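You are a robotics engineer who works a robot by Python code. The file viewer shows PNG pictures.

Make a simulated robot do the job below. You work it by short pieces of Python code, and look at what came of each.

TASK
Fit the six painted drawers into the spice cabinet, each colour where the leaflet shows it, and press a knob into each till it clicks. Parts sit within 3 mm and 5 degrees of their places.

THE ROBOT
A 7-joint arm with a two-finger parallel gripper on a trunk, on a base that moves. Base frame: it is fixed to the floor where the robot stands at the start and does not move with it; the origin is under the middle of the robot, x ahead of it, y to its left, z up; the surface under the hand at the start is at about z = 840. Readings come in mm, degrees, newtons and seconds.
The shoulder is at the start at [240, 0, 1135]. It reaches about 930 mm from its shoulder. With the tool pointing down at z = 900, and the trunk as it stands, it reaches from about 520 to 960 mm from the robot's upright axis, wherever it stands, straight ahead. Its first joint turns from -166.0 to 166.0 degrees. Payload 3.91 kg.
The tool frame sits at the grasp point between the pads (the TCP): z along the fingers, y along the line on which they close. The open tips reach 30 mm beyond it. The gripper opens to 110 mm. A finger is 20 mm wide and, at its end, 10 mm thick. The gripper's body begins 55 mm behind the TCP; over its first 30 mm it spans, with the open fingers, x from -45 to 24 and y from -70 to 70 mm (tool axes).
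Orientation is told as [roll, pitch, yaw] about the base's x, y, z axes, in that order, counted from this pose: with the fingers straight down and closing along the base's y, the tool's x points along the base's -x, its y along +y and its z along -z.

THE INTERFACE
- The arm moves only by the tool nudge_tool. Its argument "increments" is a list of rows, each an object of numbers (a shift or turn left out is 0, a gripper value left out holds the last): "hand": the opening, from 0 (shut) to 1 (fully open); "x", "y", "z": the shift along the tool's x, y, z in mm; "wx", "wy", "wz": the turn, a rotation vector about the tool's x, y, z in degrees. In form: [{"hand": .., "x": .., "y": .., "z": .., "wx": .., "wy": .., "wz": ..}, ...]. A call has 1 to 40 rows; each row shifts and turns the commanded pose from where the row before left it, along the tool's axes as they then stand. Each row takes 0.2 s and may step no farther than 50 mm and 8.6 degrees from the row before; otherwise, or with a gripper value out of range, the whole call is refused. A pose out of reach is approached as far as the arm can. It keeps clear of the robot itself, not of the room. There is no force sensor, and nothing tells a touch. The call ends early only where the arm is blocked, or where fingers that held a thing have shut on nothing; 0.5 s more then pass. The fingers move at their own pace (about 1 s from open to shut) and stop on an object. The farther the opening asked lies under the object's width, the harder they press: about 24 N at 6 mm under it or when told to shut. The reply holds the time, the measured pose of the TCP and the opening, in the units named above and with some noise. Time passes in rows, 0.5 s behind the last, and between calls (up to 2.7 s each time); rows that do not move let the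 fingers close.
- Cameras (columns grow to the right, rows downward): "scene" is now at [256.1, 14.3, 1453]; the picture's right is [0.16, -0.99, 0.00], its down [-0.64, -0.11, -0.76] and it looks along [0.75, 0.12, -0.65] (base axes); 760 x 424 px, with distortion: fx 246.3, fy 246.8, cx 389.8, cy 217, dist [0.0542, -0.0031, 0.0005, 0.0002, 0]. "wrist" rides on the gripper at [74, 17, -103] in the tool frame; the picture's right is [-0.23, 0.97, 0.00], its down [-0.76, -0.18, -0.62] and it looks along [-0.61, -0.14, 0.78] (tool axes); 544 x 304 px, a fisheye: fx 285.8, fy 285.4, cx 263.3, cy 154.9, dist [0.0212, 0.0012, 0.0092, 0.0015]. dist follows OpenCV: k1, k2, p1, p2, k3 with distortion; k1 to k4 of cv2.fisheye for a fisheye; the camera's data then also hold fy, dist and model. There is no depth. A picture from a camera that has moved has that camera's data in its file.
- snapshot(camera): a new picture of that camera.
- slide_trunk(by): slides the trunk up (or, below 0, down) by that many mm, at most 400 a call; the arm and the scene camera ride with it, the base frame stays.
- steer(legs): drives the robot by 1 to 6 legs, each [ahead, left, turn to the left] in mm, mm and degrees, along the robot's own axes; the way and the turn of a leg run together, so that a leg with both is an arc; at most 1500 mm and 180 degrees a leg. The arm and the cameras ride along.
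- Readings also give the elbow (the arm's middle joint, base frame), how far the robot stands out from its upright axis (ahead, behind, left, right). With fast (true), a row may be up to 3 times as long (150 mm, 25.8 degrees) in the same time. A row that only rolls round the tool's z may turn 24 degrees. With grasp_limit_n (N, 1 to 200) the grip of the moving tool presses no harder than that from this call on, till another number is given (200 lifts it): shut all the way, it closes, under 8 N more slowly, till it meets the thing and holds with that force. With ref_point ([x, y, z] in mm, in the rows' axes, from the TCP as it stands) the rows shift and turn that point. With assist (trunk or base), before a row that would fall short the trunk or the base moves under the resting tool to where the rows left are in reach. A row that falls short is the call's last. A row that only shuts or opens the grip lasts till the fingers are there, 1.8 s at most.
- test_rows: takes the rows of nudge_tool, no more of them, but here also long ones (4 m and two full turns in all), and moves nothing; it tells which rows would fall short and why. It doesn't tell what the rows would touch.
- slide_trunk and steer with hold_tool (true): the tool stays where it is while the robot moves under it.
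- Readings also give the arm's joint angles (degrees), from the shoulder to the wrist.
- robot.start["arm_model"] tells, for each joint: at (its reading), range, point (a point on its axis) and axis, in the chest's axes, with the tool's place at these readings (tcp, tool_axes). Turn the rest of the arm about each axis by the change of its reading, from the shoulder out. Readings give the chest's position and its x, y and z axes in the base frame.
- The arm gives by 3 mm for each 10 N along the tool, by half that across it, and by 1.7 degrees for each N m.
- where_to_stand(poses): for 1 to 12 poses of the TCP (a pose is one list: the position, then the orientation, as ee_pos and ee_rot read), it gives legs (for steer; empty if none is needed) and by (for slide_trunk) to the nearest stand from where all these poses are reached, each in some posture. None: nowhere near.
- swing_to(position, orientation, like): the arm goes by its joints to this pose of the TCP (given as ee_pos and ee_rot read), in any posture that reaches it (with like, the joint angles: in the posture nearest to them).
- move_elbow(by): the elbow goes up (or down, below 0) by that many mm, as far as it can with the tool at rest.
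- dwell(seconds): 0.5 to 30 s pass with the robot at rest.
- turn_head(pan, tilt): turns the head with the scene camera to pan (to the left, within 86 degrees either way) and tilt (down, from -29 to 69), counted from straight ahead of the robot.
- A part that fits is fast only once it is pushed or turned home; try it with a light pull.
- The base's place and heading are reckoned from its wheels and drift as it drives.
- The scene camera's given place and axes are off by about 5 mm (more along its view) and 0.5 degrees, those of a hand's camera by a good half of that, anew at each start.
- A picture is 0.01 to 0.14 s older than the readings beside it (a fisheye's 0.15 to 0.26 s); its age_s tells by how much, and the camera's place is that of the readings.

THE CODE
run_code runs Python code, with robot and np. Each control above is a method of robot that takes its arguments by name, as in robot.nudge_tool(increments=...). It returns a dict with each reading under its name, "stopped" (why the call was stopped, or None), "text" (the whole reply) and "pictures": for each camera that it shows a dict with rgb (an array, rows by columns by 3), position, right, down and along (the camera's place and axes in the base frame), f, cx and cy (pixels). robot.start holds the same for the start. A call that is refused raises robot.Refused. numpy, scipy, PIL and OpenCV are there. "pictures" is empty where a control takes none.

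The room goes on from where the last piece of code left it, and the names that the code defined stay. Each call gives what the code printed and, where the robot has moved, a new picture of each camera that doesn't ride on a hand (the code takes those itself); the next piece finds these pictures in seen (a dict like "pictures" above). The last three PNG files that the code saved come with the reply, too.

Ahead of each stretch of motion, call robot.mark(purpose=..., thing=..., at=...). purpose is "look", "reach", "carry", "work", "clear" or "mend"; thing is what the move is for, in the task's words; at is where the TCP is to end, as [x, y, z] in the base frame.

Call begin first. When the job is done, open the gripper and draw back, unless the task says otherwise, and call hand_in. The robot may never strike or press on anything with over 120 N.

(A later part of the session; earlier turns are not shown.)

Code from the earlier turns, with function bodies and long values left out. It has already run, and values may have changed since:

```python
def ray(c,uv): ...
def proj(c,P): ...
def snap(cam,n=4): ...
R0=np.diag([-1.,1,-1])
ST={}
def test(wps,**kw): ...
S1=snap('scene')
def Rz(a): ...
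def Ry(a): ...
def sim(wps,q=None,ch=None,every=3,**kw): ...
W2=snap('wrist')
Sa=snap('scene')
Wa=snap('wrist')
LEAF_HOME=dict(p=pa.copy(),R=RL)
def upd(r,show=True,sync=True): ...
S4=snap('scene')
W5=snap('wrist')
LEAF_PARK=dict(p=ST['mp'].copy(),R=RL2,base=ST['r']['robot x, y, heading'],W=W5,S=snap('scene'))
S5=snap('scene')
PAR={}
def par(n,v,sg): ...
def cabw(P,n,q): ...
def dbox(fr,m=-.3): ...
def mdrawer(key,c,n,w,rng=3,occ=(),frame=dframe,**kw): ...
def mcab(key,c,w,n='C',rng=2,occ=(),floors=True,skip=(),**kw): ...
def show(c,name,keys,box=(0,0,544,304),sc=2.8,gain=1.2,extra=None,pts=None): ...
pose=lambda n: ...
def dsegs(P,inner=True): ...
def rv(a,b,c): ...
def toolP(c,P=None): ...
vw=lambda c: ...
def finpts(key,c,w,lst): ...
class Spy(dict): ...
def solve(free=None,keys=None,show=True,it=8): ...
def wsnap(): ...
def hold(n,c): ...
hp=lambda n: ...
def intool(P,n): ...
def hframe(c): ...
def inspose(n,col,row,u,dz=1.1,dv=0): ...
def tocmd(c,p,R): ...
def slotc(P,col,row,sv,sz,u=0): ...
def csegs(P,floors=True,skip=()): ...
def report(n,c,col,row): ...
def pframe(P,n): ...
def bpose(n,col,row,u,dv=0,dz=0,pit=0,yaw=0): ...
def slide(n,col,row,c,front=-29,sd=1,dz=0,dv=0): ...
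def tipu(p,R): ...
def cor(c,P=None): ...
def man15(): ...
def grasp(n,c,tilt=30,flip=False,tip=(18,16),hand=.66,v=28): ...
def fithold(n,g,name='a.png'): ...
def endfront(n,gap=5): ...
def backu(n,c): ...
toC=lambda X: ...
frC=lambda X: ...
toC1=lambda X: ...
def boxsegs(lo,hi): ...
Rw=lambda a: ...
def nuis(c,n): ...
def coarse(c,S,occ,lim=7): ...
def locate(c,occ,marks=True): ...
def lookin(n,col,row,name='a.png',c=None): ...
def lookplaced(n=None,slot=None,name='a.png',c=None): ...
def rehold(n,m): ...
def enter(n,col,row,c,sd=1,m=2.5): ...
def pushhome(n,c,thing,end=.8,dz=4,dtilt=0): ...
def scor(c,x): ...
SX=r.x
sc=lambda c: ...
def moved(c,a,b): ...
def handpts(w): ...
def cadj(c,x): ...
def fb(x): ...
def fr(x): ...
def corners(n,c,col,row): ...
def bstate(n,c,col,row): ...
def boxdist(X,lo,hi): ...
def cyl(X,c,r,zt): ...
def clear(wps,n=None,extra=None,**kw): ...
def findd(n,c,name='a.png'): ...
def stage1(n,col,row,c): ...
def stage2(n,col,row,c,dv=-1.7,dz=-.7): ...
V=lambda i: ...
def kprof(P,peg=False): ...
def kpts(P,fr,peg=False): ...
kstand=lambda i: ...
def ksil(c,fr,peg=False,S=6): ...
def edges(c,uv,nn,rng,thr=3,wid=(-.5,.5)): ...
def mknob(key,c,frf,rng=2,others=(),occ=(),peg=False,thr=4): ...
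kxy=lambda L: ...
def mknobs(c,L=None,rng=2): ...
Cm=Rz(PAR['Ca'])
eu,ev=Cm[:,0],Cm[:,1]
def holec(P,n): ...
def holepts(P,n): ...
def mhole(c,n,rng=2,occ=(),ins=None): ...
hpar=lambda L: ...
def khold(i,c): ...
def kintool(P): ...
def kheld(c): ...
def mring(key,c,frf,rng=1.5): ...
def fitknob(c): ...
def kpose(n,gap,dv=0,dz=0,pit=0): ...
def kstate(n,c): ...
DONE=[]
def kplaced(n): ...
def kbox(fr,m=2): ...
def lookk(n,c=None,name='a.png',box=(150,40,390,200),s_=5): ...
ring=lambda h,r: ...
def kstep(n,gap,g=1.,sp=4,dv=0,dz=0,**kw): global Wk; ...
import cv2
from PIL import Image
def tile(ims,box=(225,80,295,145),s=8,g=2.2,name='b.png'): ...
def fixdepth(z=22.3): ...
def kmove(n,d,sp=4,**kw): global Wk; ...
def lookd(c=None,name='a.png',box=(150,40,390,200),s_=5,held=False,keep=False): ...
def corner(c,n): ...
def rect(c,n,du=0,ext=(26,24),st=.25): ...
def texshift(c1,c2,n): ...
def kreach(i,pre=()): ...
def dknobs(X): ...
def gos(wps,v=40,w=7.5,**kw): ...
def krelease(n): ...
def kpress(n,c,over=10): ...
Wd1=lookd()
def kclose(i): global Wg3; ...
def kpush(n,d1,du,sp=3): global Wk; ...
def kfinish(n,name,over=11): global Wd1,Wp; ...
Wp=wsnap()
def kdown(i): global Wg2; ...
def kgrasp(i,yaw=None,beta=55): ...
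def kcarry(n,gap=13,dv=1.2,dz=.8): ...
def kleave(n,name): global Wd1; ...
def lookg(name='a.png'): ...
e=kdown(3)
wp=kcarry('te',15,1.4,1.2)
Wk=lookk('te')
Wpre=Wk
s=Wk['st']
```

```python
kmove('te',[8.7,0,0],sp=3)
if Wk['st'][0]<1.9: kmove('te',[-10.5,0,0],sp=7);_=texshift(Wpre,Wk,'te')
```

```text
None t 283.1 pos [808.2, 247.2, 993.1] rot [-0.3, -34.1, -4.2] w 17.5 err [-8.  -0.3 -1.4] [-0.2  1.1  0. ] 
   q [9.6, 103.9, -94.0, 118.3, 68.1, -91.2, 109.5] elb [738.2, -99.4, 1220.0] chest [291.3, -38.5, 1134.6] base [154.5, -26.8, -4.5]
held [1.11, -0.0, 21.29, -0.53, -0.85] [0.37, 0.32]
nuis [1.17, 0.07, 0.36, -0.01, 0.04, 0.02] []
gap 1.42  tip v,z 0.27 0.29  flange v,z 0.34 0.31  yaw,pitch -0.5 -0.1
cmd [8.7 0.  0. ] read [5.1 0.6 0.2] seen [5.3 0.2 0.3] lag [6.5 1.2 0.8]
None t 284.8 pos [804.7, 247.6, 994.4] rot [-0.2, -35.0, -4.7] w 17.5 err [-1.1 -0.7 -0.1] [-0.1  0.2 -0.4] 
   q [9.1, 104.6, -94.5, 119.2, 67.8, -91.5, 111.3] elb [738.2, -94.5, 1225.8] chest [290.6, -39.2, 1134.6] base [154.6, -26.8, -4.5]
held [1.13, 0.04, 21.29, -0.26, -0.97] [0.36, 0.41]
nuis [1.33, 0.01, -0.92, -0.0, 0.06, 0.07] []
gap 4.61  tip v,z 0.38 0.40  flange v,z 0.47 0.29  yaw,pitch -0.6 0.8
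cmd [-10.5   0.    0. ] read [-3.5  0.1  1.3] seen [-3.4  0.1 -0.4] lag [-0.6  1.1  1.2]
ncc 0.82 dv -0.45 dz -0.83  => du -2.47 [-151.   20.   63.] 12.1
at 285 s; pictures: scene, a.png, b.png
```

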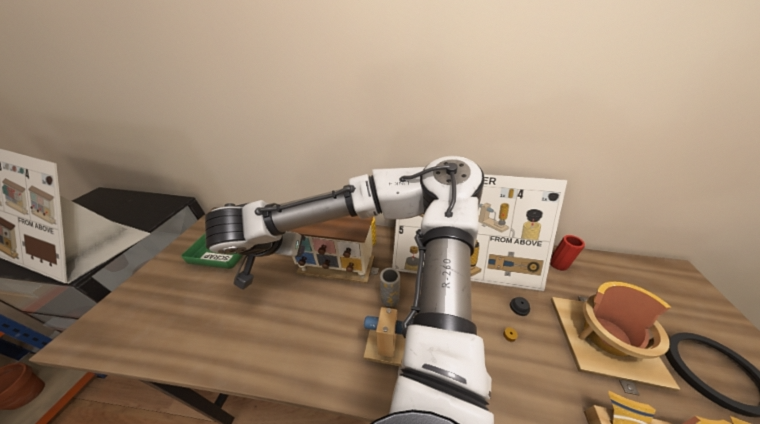

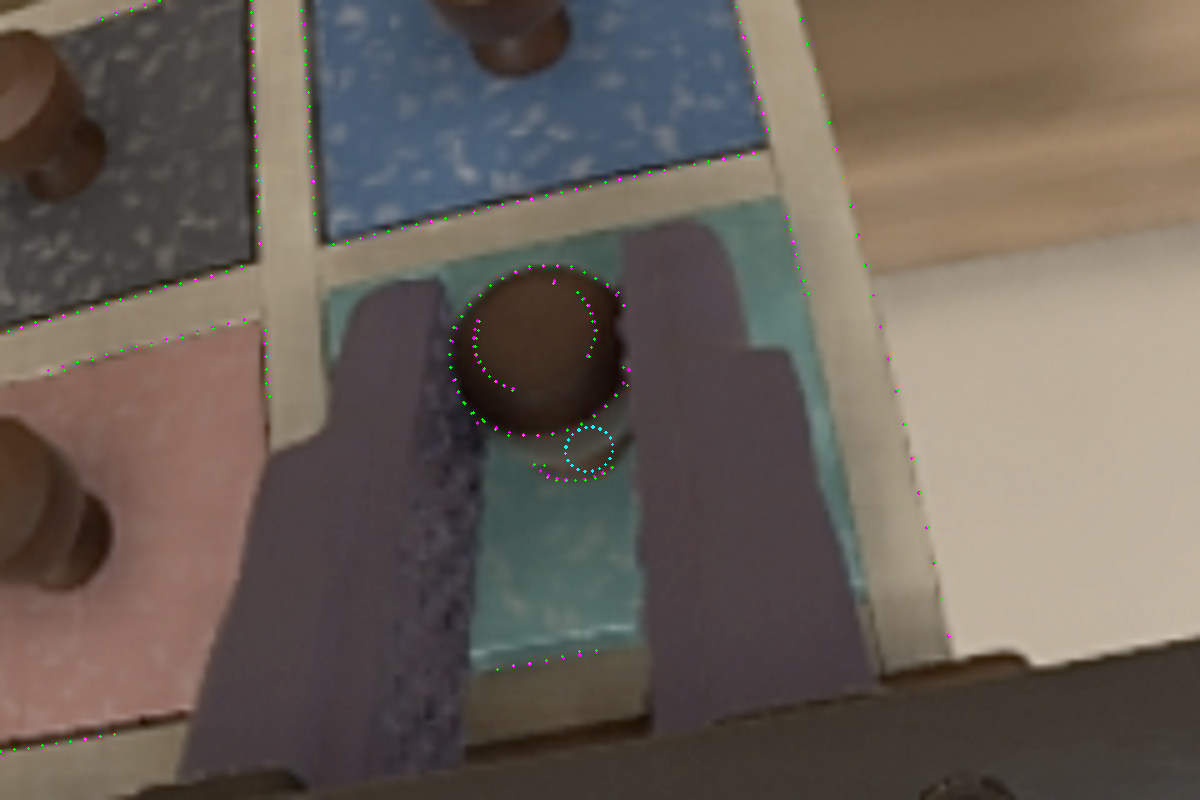

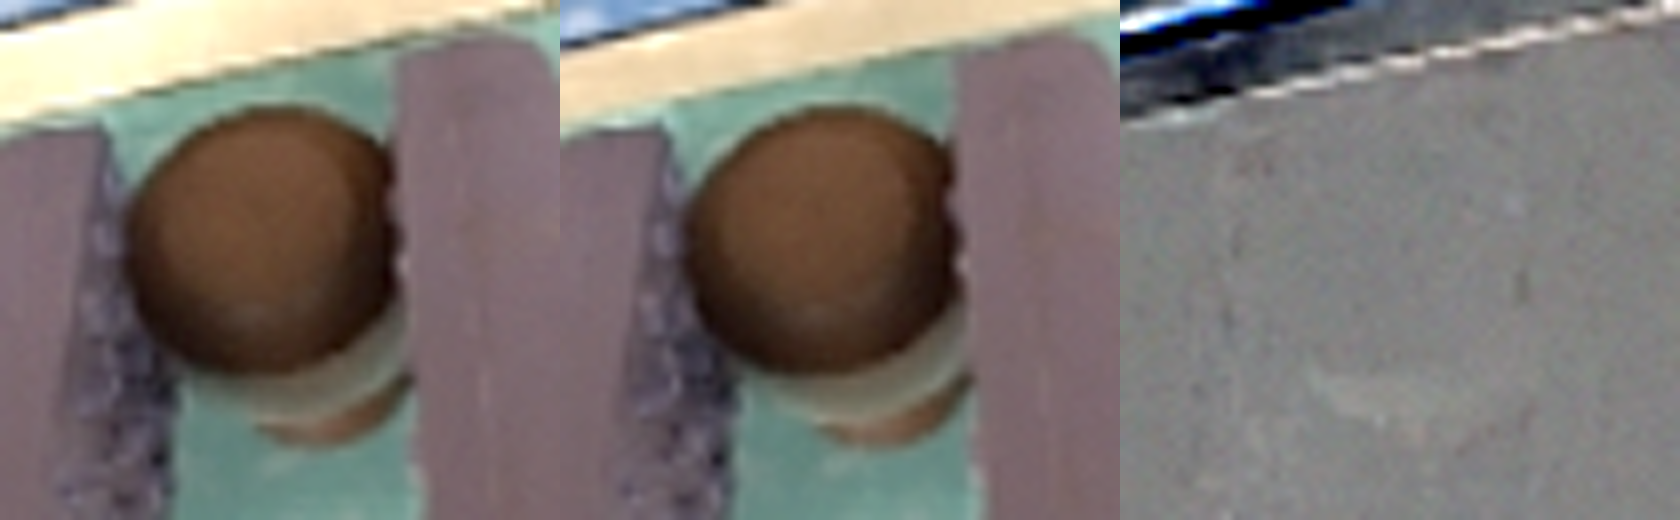

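```python
kfinish('te','teal',11)
if corner(Wp,'te')[0]>-24.2:
    kleave('te','teal');_=lookd(Wd1,'b.png',(30,0,340,200),4)
```

```text
corner [-7.1  0.5 -0.9] [-0.6  1.1  1.3]
None t 289.8 pos [790.3, 248.5, 995.9] rot [-0.3, -33.9, -4.0] w 0.1 err [-10.2   1.    0.6] [-0.2  1.3  0.2] 
   q [9.0, 104.7, -93.5, 120.6, 69.5, -92.2, 112.0] elb [741.7, -96.5, 1223.0] chest [289.8, -38.2, 1134.7] base [154.5, -26.8, -4.5]
corner [-23.73, 0.72, 1.0] lag [10.4 -0.2 -0.2]
None t 291.1 pos [773.6, 248.2, 994.5] rot [0.0, -35.0, -4.4] w 29.8 err [-2.9 -1.1 -0.8] [ 0.   0.2 -0. ] 
   q [8.2, 105.2, -93.8, 123.1, 68.9, -93.5, 115.4] elb [738.0, -88.2, 1226.5] chest [291.6, -38.6, 1135.1] base [154.6, -26.8, -4.5]
ye gap 0.17 n 86 rms 0.24
ch gap 0.42 n 70 rms 0.49
bl gap 0.60 n 66 rms 0.39
wh gap 0.19 n 80 rms 0.33
pk gap 0.53 n 27 rms 0.20
te gap 1.14 n 48 rms 0.66
nuis [1.13, 0.16, -0.48, -0.01, 0.02, -0.03] []
ye gap 0.17 n 86 rms 0.24
ch gap 0.40 n 66 rms 0.51
bl gap 0.59 n 64 rms 0.37
wh gap 0.24 n 83 rms 0.33
pk gap 0.53 n 27 rms 0.20
te gap 1.14 n 48 rms 0.66
nuis [1.13, 0.16, -0.48, -0.01, 0.02, -0.03] []
at 291 s; pictures: scene, a.png, b.png
```

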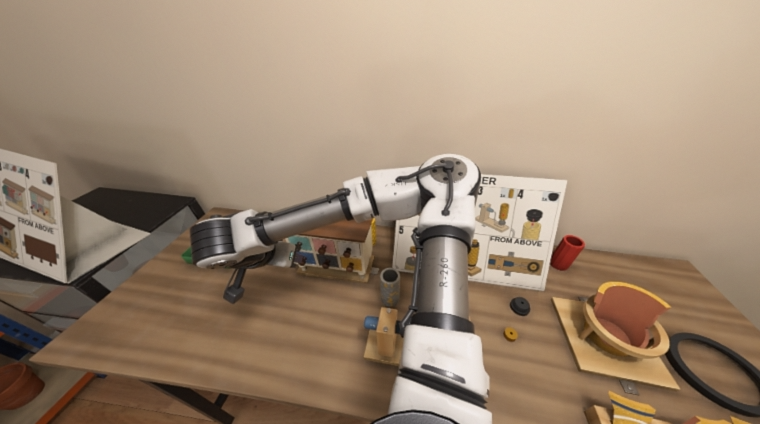

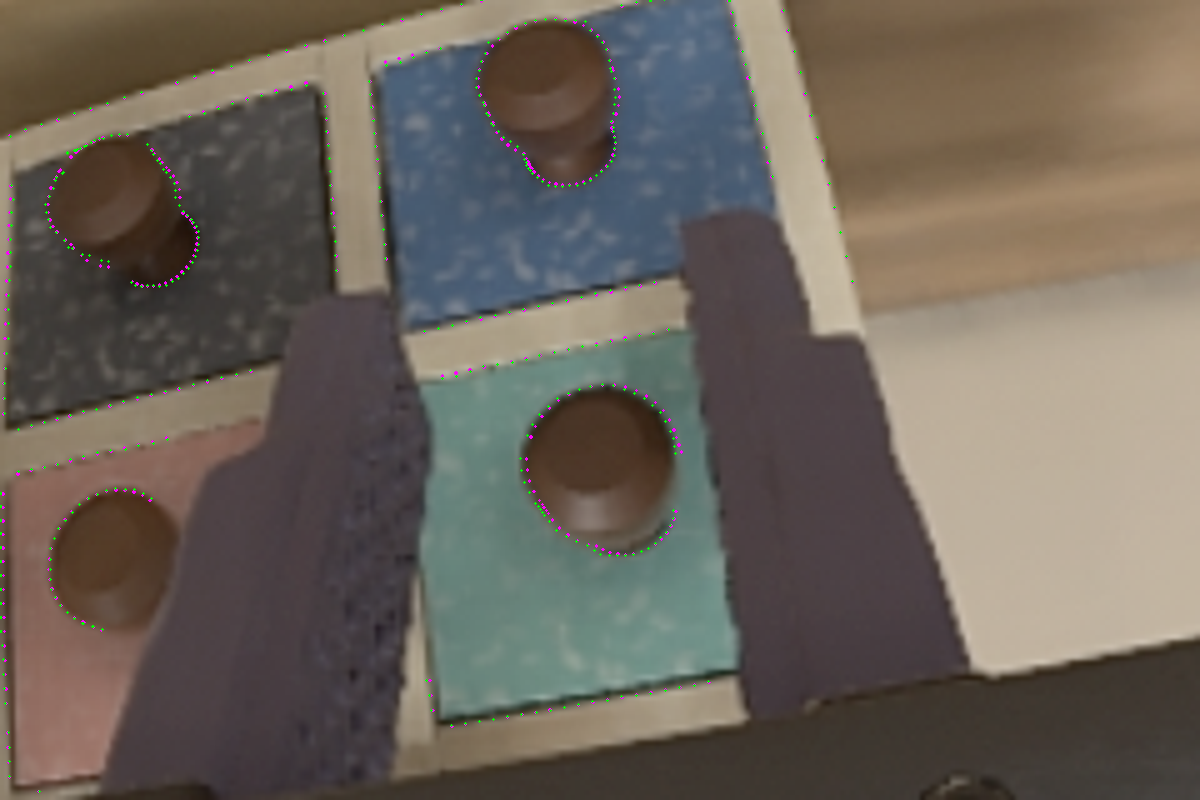

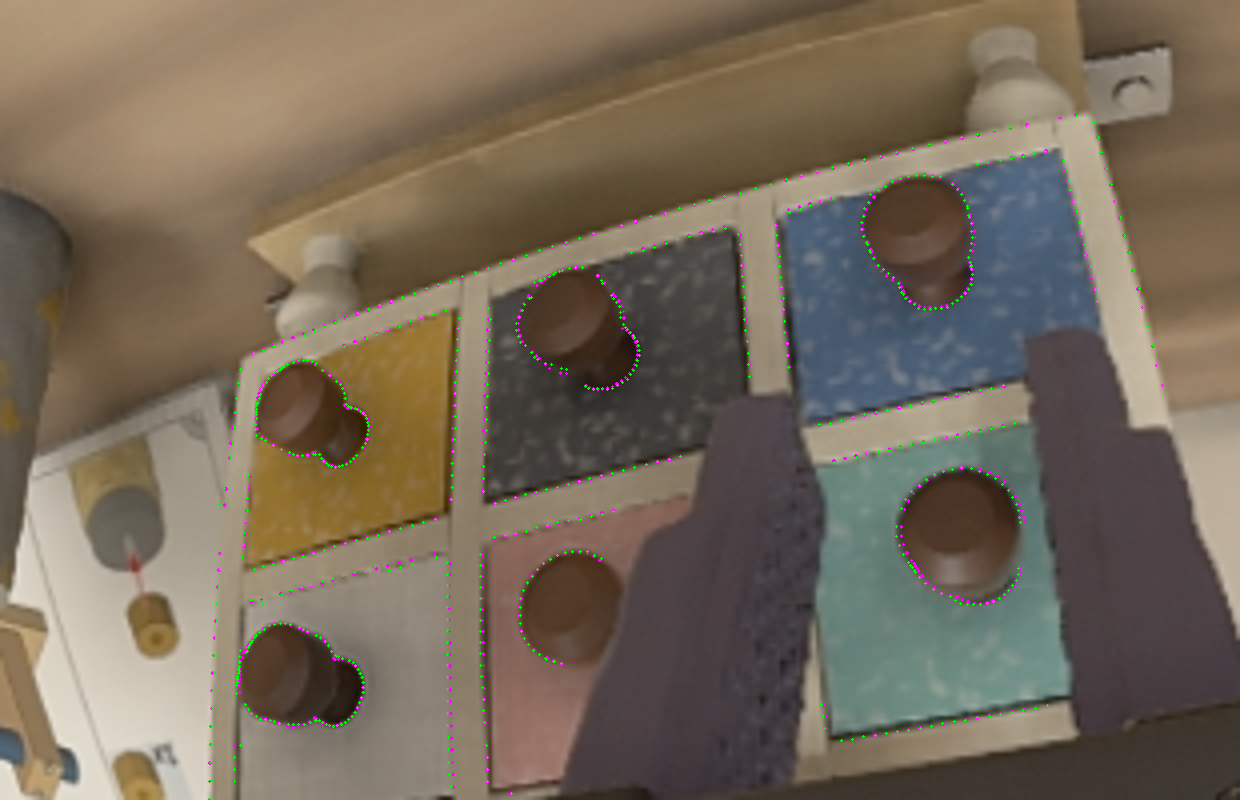

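```python
print(LEAF_HOME.keys(),LEAF_PARK.keys())
for d in (LEAF_HOME,LEAF_PARK): print({k:v for k,v in d.items() if k not in('W','S')})
Image.fromarray(np.vstack([np.hstack([S1['rgb'],Sa['rgb']]),np.hstack([S4['rgb'],S5['rgb']])])).save('a.png')
Image.fromarray(np.vstack([np.hstack([Wa['rgb'],W2['rgb']]),np.hstack([W5['rgb'],Wd1['rgb']])])).save('b.png')
st=robot.start['pictures']['scene']['rgb'];Image.fromarray(st).resize((1520,848),Image.LANCZOS).save('c.png')
```

```text
dict_keys(['p', 'R']) dict_keys(['p', 'R', 'base', 'W', 'S'])
{'p': array([ 739.3,  290. , 1096.2]), 'R': array([[-0.1, -0.9, -0.5],
       [-1. ,  0.1,  0. ],
       [ 0. ,  0.5, -0.9]])}
{'p': array([ 937.4,  964.9, 1136.9]), 'R': array([[-0.3, -0.8, -0.5],
       [-1. ,  0.2,  0.1],
       [ 0. ,  0.5, -0.9]]), 'base': [206.9, 776.5, -5.6]}
at 291 s; pictures: a.png, b.png, c.png
```

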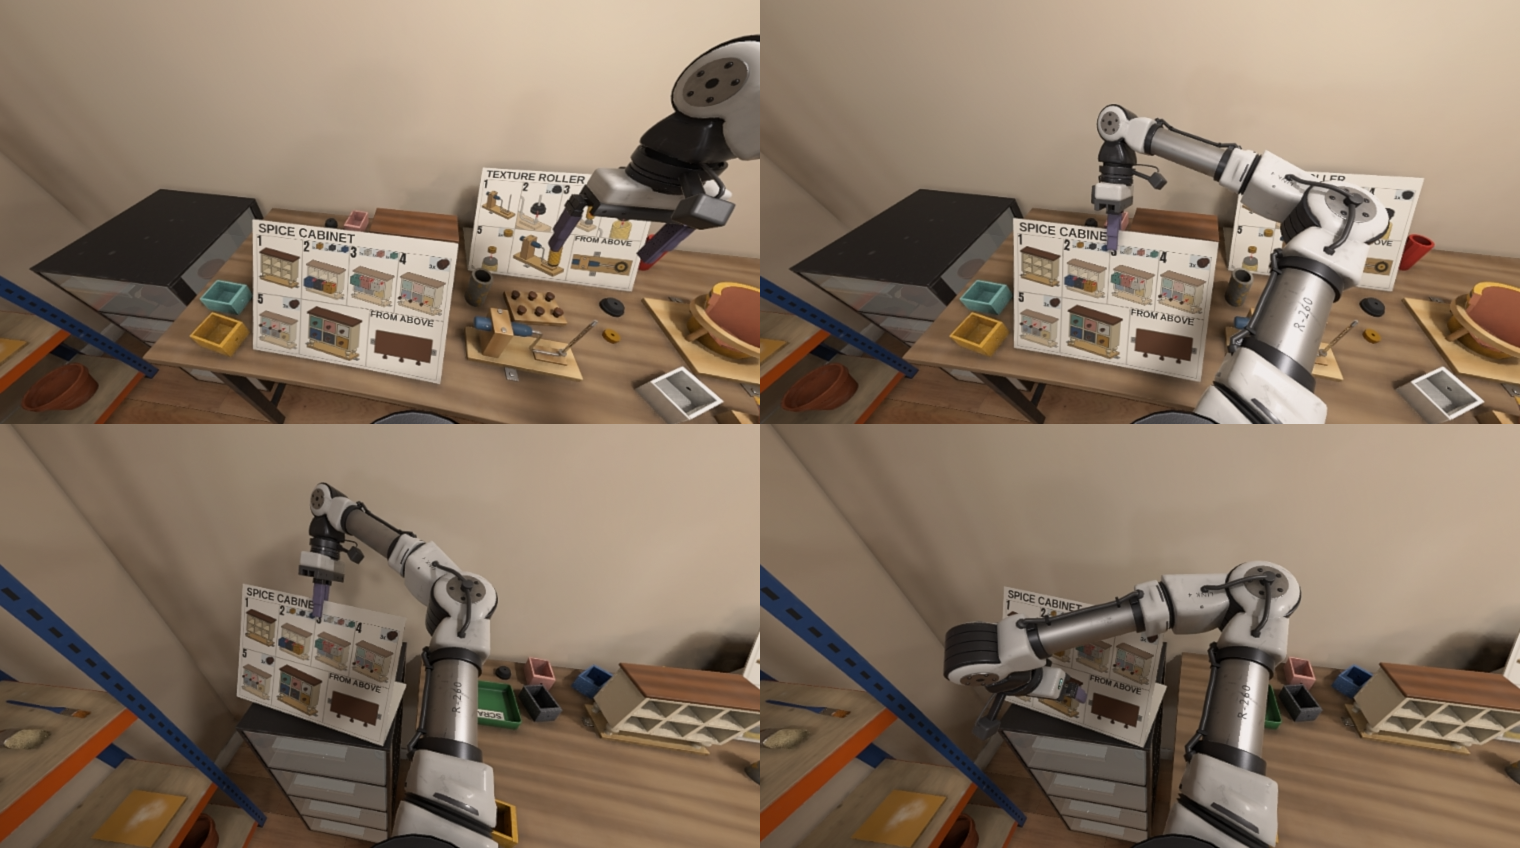

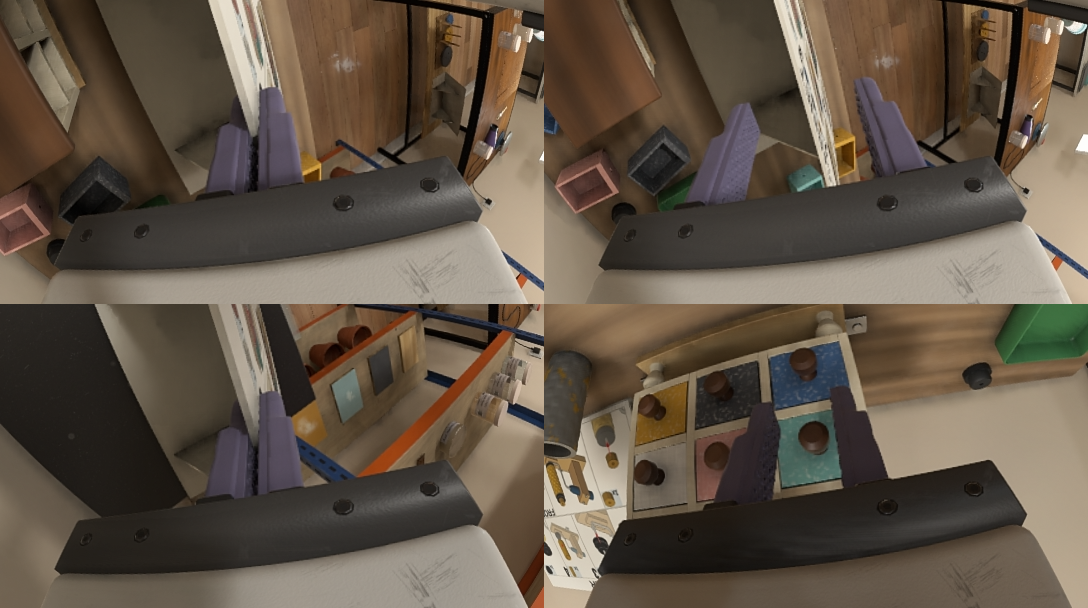

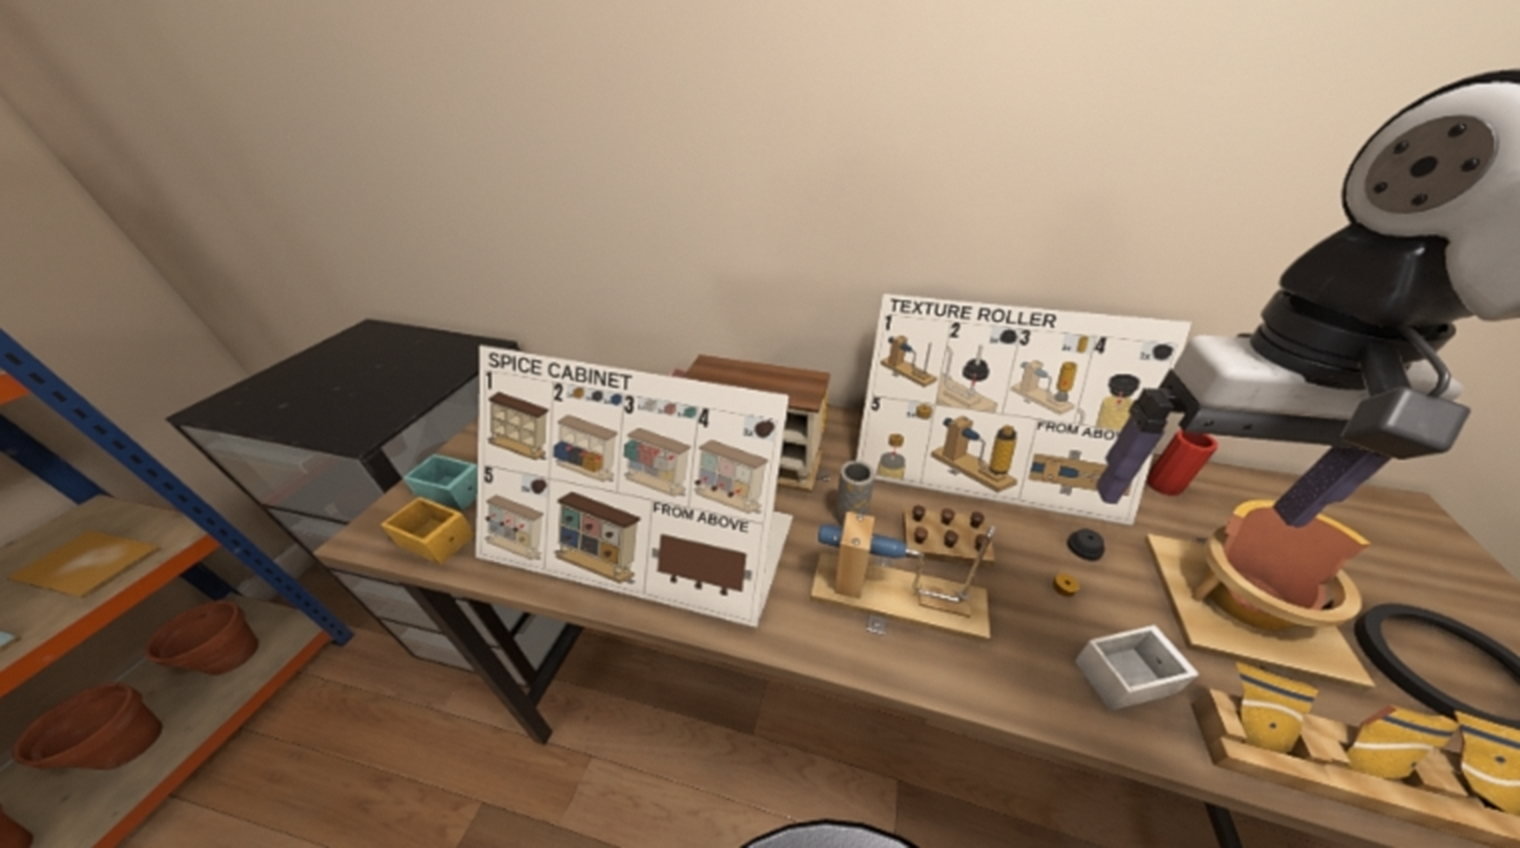

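```python
print({k:round(float(PAR[k]),2) for k in PAR if k[0]=='C' and len(k)<=4})
print(ST['r']['text'][:1500])
print(SX)
Snow=snap('scene')
X=np.linspace(csegs(PAR)[:,0],csegs(PAR)[:,1],12).reshape(-1,3)
def ov(S,X,box,s=4):
    im=cv2.resize(S['rgb'][box[1]:box[3],box[0]:box[2]],None,fx=s,fy=s,interpolation=cv2.INTER_CUBIC).copy()
    for u in proj(sc(S),X): cv2.circle(im,tuple(int(round(x)) for x in (u-box[:2]+.5)*s-.5),1,(0,255,255),-1)
    return im
k2='C2' if 'C2x' in PAR else 'C'
Image.fromarray(np.hstack([ov(S4,cabw(PAR,k2,X),(580,220,760,350)),ov(Snow,cabw(PAR,'C',X),(240,180,420,310))])).save('a.png')
```

```text
{'Cx': 832.58, 'Cy': 177.65, 'Ca': -4.38, 'C1x': 830.03, 'C1y': 165.36, 'C1a': -5.01}
time_s: 291.1
ee_pos: [773.6, 248.2, 994.5]
ee_rot: [0.0, -35.0, -4.4]
grip_width: 29.8
joint angles: [8.2, 105.2, -93.8, 123.1, 68.9, -93.5, 115.4]
elbow: [738.0, -88.2, 1226.5]
joints allow a turn about the tool's z of: [70.0, -290.0]
trunk travel left (down, up): [-649.0, 33.0]
robot x, y, heading: [154.6, -26.8, -4.5]
stands out: [661.0, 340.0, 381.0, 340.0]
chest position: [291.6, -38.6, 1135.1]
chest axes: [[0.9968, -0.0798, 0.0], [0.0798, 0.9968, 0.0], [0.0, 0.0, 1.0]]
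head pan, tilt: [9.5, 40.6]
[-6.4  3.9  2.9  0.2  0.2 -0.4]
at 291 s; pictures: a.png
```

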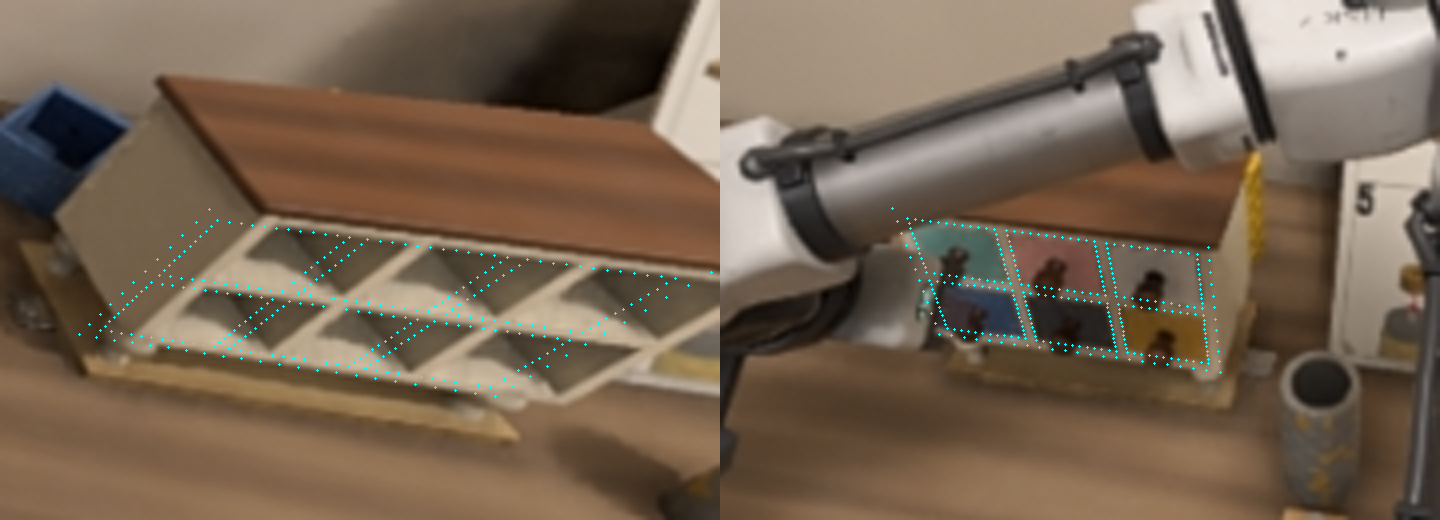

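```python
from scipy.optimize import least_squares
V=1.5*PAR['py']-PAR['t']/2+PAR['to']
def fitS(S,pts,uv,x0=None):
    pts=np.array(pts,float);uv=np.array(uv,float)
    x0=np.array([PAR['Cx'],PAR['Cy'],PAR['Ca']]) if x0 is None else np.array(x0)
    f=lambda x:np.r_[(proj(sc(S),cabw(dict(PAR,Cx=x[0],Cy=x[1],Ca=x[2]),'C',pts))-uv).ravel(),(x[2]-x0[2])/1.5]
    r=least_squares(f,x0);return r.x,r.fun.round(1)
T=lambda u,v:(580+u/4-.5,220+v/4-.5)
pts=[slotc(PAR,1,1,1,1),slotc(PAR,1,0,1,0),slotc(PAR,-1,0,-1,0),slotc(PAR,0,1,1,1),slotc(PAR,-1,1,1,1),slotc(PAR,-1,0,-1,1)]
C2,res=fitS(S4,pts,[T(275,227),T(155,333),T(560,393),T(428,247),T(599,268),T(640,349)]);print(C2,res)
toC2=lambda X:(np.array(X,float)-[C2[0],C2[1],0])@Rz(C2[2])
bp=frC(toC2([206.9,776.5,0]));hp=-5.6-C2[2]+PAR['Ca'];b0=np.array([154.6,-26.8,0]);print('park stand now',bp,hp,Rz(-4.5).T@(bp-b0))
print('home stand',frC(toC1([129.7,196.7,0])),'home grip',toC1(LEAF_HOME['p']),'park grip',toC2(LEAF_PARK['p']))
relP=lambda X:Rz(-5.6).T@(np.array(X,float)-[206.9,776.5,0])
here=lambda X:b0+Rz(-4.5)@X
print(relP(LEAF_PARK['p']),relP([955,960,1212]),relP([809,870,1180]))
RLx=lambda yaw,t:Rz(yaw)@Ry(t)@Rz(90)@R0
pe=here(relP([955,960,1215]))
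wp=[(ST['p']-eu*12+[0,0,45],None,None,30),([785,235,1120],Rz(-6)@Ry(-20)@Rz(25)@R0,.4),(pe,RLx(-14.4,12),.5)]
sim(wp,v=40,w=8,every=2);print(test(wp,v=40,w=8)['text']);clear(wp)
```

```text
[831.9 148.8  -5.3] [ 0.8 -0.7 -0.4  0.2 -1.4  1.   1.3 -0.4 -0.3 -0.1 -0.2  0.3 -0.6]
park stand now [197.8 795.5   0. ] -4.699695604768471 [-21.4 823.1   0. ]
home stand [131.9 201.4   0. ] home grip [-101.3  116.3 1096.2] park grip [  30.   822.4 1136.9]
[ 708.6  258.8 1136.9] [ 726.6  255.6 1212. ] [ 590.1  151.8 1180. ]
0 [ 773.6  249.6 1006.4] q [  8.2 105.7 -92.3 123.   70.  -94.3 114.9] err 0.0 0.0 elbow [ 737.4  -89.1 1231.5] wrist [ 655.7  258.6 1173.9]
2 [ 768.6  247.2 1056.2] q [ 10.3 108.4 -84.8 121.4  78.2 -96.  105.8] err 0.0 0.0 elbow [ 729.5 -100.1 1251.7] wrist [ 659.7  254.1 1229.8]
4 [ 779.8  238.9 1099.5] q [ 12.9 109.2 -78.3 114.5  88.9 -97.3  84.3] err 0.0 0.0 elbow [ 723.6 -115.2 1260.5] wrist [ 697.   244.6 1287. ]
6 [ 799.3  227.  1131.9] q [ 15.1 108.6 -74.  107.2  96.1 -98.8  63.2] err 0.0 0.0 elbow [ 721.  -128.4 1259.4] wrist [ 741.3  226.1 1328.5]
8 [ 826.4  211.8 1154.5] q [  16.7  107.2  -71.3   99.1  101.7 -100.2   41.7] err 0.0 0.0 elbow [ 720.7 -139.1 1252.4] wrist [ 793.5  199.6 1356.4]
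10 [ 853.4  196.6 1177. ] q [  15.9  107.3  -70.6   88.2  107.7 -104.1   20.7] err 0.0 0.0 elbow [ 721.6 -134.5 1253.4] wrist [ 848.2  179.4 1381.2]
12 [ 880.5  181.4 1199.6] q [  12.7  109.1  -72.3   74.6  113.1 -110.2   -0.4] err 0.0 0.0 elbow [ 722.6 -114.7 1263.2] wrist [ 903.3  165.9 1402.7]
14 [ 899.  171. 1215.] q [   9.2  112.   -76.7   63.2  117.2 -114.9  -16. ] err 0.0 0.0 elbow [ 720.6  -91.8 1277.7] wrist [ 940.3  160.4 1415.5]
15 rows
every row is in reach
{'cab': (39, '0/34'), 'sleeve': (198, '0/34'), 'rod': (331, '0/34'), 'post': (153, '0/34'), 'table': (136, '0/34'), 'leaf2': (184, '33/34'), 'pot': (622, '0/34'), 'handle': (204, '0/34'), 'cap': (531, '0/34'), 'knobs': (19, '0/34')} cab [39, 46, 55, 73, 86, 94, 105, 117, 129, 140, 150, 159]
at 291 s; pictures: scene
```

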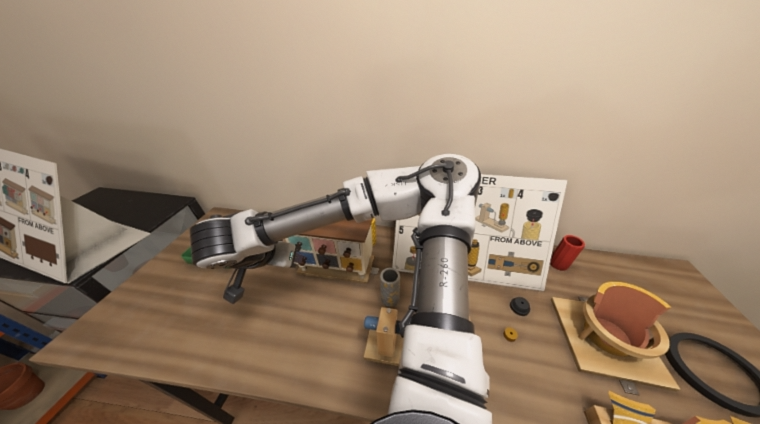

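```python
pg=frC(toC2(LEAF_PARK['p']))
robot.mark(purpose='reach',thing='leaflet',at=pg.round().tolist())
gos(wp,v=40,w=8)
Wt=wsnap();St=snap('scene')
for m in DONE:PAR['g'+m]=0
X=np.vstack([kpts(PAR,kplaced(m)(PAR))[-80::2] for m in('te','pk','wh')]);u=proj(cor(Wt),X);lo=u.min(0)-25;hi=u.max(0)+25
show(Wt,'a.png',[],tuple(int(x) for x in np.r_[lo,hi]),6,gain=1.5,pts=X[::3])
Image.fromarray(St['rgb'][190:300,260:400]).resize((1120,880),Image.BICUBIC).save('b.png')
```

```text
None t 294.6 pos [898.7, 170.6, 1213.2] rot [12.3, 0.2, 75.4] w 54.1 err [-0.3 -0.4 -1.8] [-0.1  0.3 -0.2] 
   q [9.1, 111.6, -76.3, 63.2, 116.9, -115.3, -15.7] elb [721.4, -91.5, 1275.7] chest [291.6, -38.6, 1134.6] base [154.5, -26.8, -4.5]
at 295 s; pictures: scene, a.png, b.png
```

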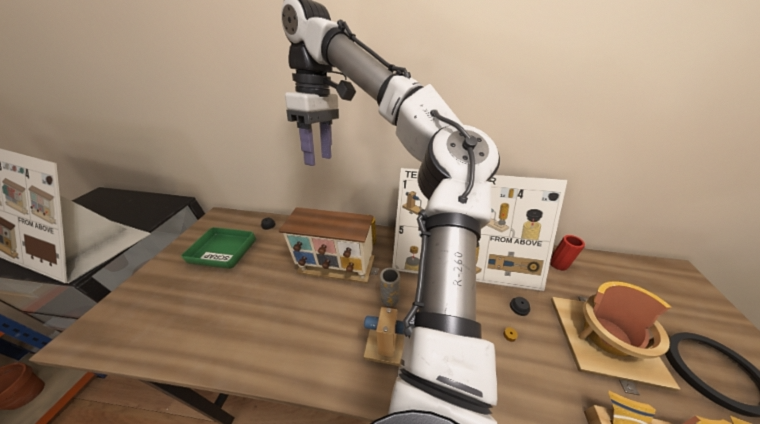

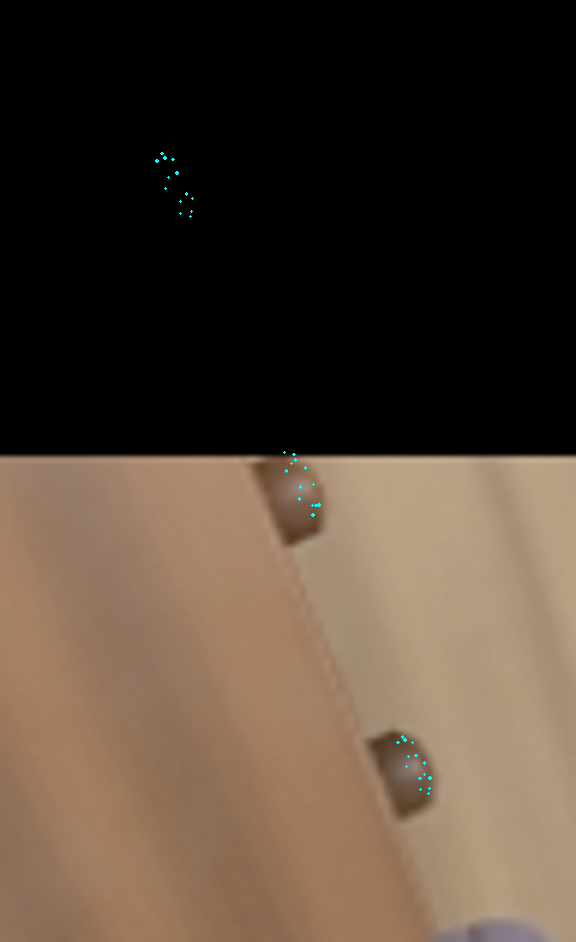

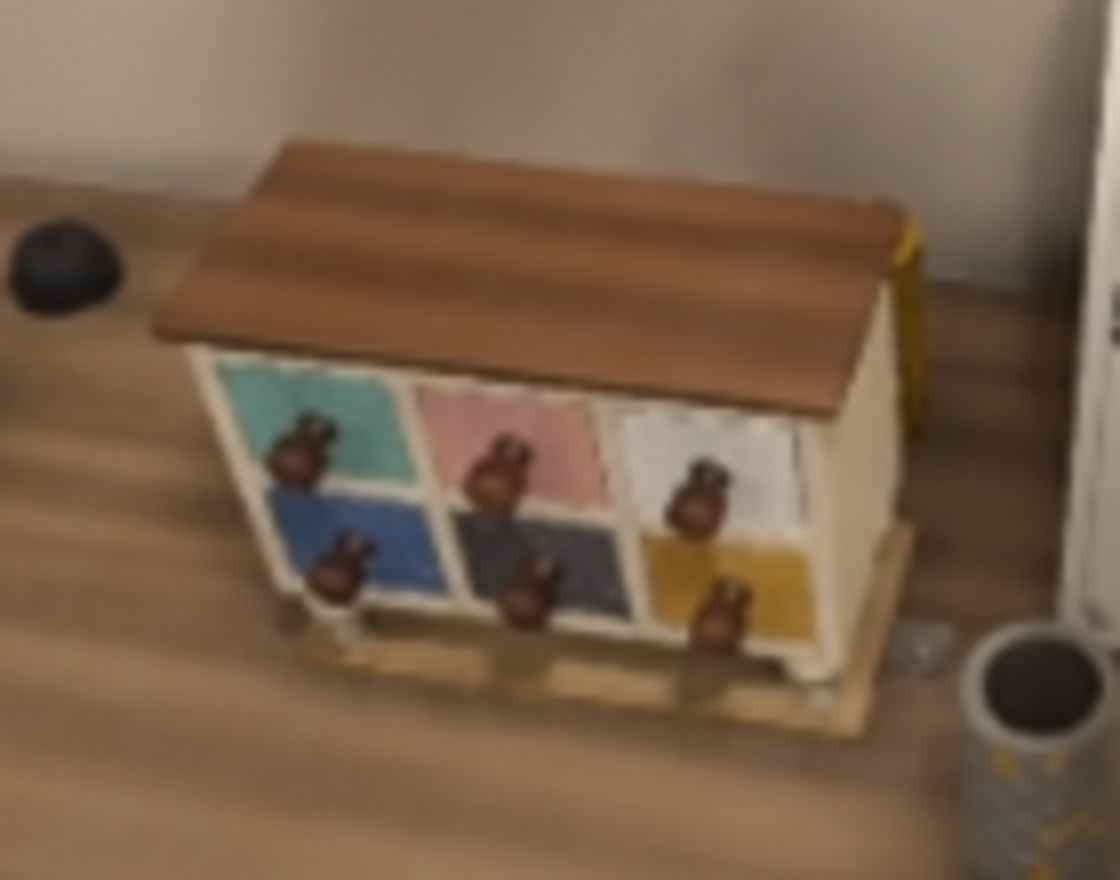

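```python
r=robot.steer(legs=[[-21,822,0]]);upd(r);print(r['text'][:300] if r['stopped'] else '')
S6=snap('scene');W6=wsnap()
Image.fromarray(np.vstack([S4['rgb'],S6['rgb']])).resize((1216,1357),Image.LANCZOS).save('a.png')
Image.fromarray(W6['rgb']).resize((1360,760),Image.LANCZOS).save('b.png')
```

```text
None t 301.2 pos [950.8, 966.5, 1212.9] rot [12.2, 0.3, 74.6] w 54.1 err [0. 0. 0.] [0. 0. 0.] 
   q [9.2, 111.6, -76.2, 63.3, 116.8, -115.3, -15.5] elb [770.2, 704.2, 1272.6] chest [340.8, 765.9, 1134.0] base [202.2, 782.7, -5.1]
at 301 s; pictures: scene, a.png, b.png
```

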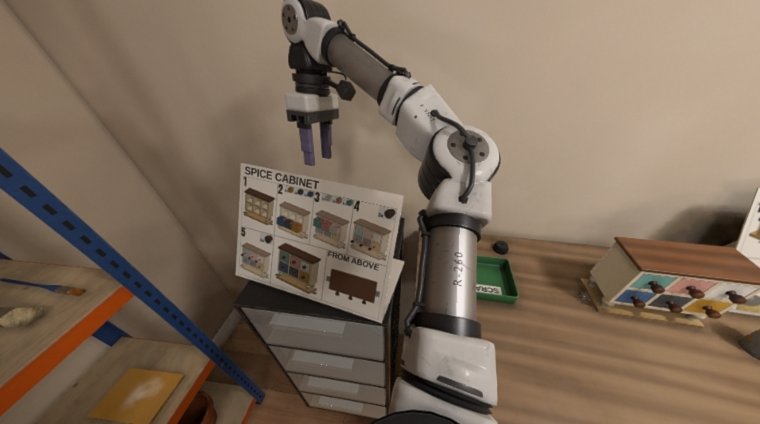

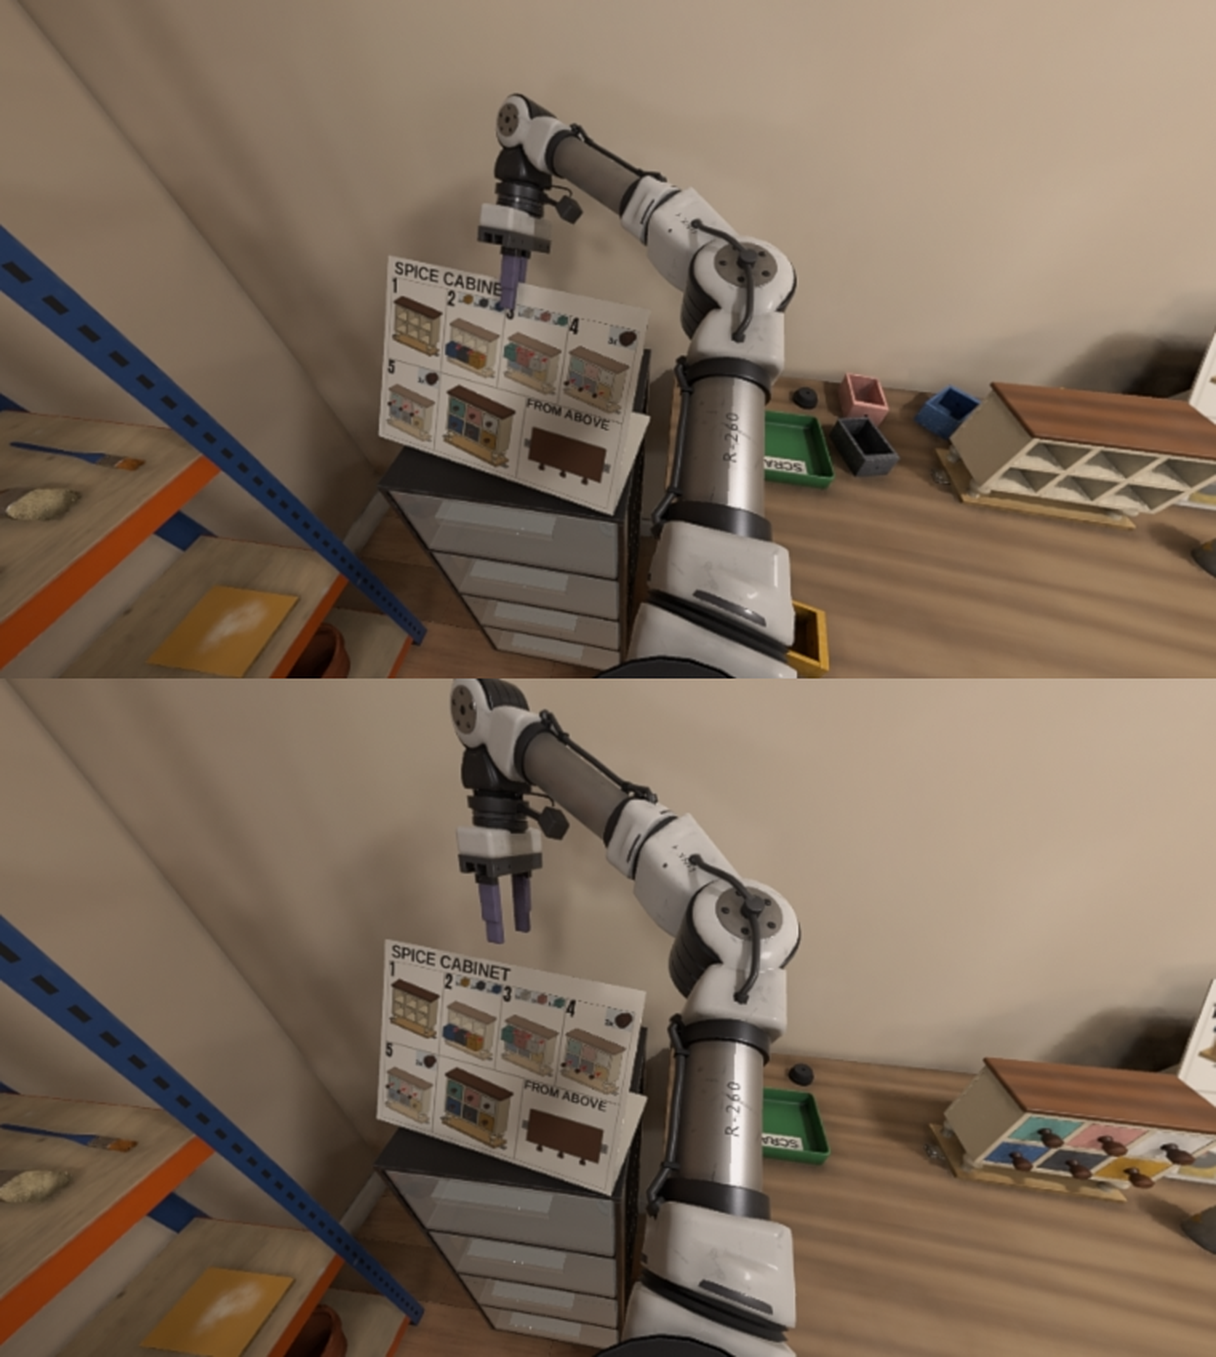

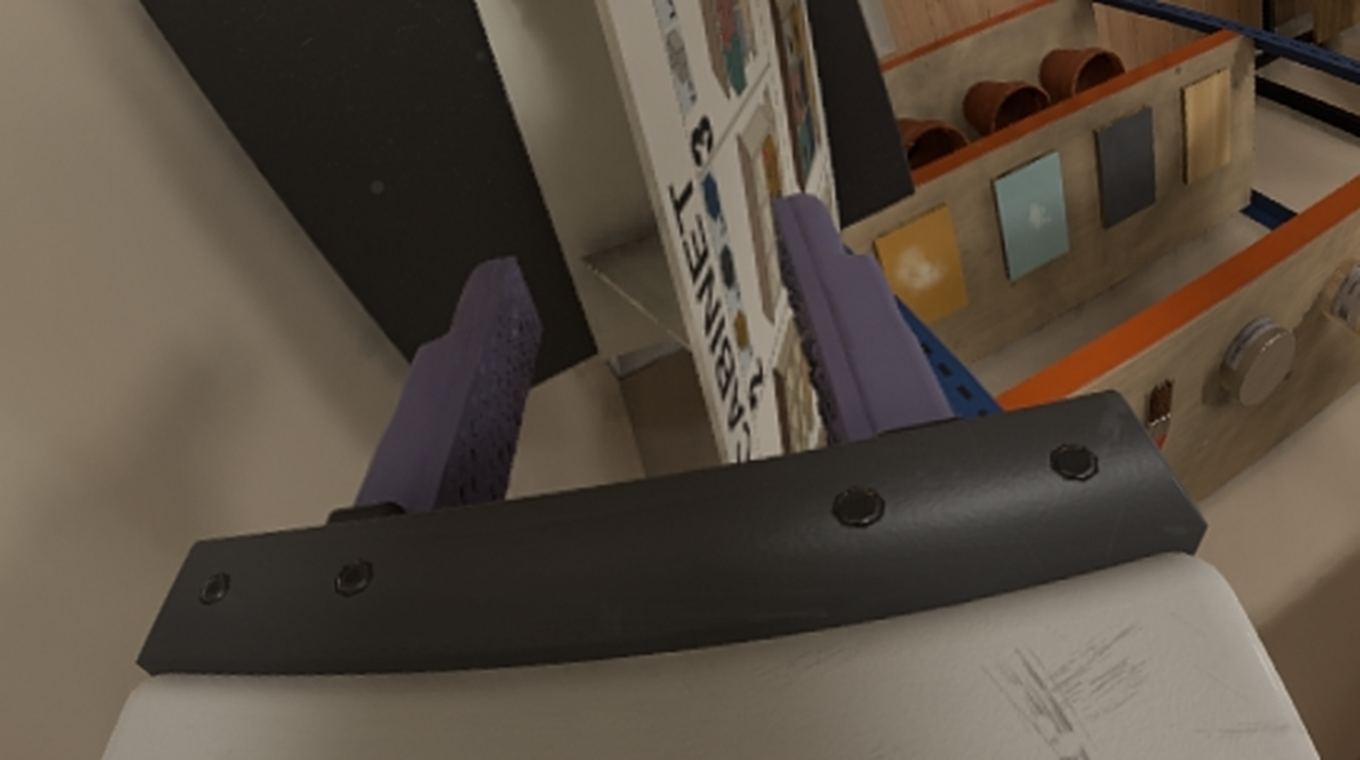

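```python
def onplane(c,uv,p,n):
    d=ray(c,uv);o=np.array(c['position'],float);return o+d*(((p-o)@n)/(d@n))[:,None]
def track(Sa_,Sb_,poly,excl=(),g=(0,0)):
    a=cv2.cvtColor(Sa_['rgb'],cv2.COLOR_RGB2GRAY);b=cv2.cvtColor(Sb_['rgb'],cv2.COLOR_RGB2GRAY)
    m=np.zeros(a.shape,np.uint8);cv2.fillPoly(m,[np.array(poly,np.int32)],255)
    for e in excl:m[e[1]:e[3],e[0]:e[2]]=0
    u=cv2.goodFeaturesToTrack(a,120,.03,4,mask=m)
    v,s,e=cv2.calcOpticalFlowPyrLK(a,b,u,(u+np.float32(g)).copy(),winSize=(11,11),maxLevel=2,flags=cv2.OPTFLOW_USE_INITIAL_FLOW);k=s.ravel()>0
    return u[k,0].astype(float),v[k,0].astype(float)
pP,RP=LEAF_PARK['p'],LEAF_PARK['R']
u,v=track(S4,S6,[(246,163),(402,198),(380,317),(241,270)],[(305,150,335,202)])
XL=(onplane(sc(S4),u,pP,RP[:,1])-pP)@RP
pose=lambda x:(pP+[x[0],x[1],x[3]],Rz(x[2])@RP)
f=lambda x:np.r_[(proj(sc(S6),XL@pose(x)[1].T+pose(x)[0])-v).ravel(),x[3]*3]
r=least_squares(f,[0,0,0,0],loss='cauchy',f_scale=.4);print(len(u),r.x,np.median(abs(r.fun)));pN,RN=pose(r.x);print(pN)
cor4=(onplane(sc(S4),[(243,160),(406,194),(382.5,321),(237.5,273)],pP,RP[:,1])-pP)@RP;print(cor4)
def wire(p,R):
    E=[(cor4[i],cor4[(i+1)%4]) for i in range(4)];return np.vstack([np.linspace(a,b,60) for a,b in E])@R.T+p
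show(W6,'b.png',[],(150,0,400,200),5,pts=wire(pN,RN));show(W5,'a.png',[],(150,0,400,200),5,pts=wire(pP,RP))
```

```text
120 [-4.5 10.2  0.7 -8.1] 0.09724058481558018
[ 932.9  975.1 1128.8]
[[-219.9    0.   -13.3]
 [ 203.9    0.   -14.3]
 [ 205.2   -0.   285.9]
 [-216.1    0.   290.4]]
at 301 s; pictures: b.png, a.png
```

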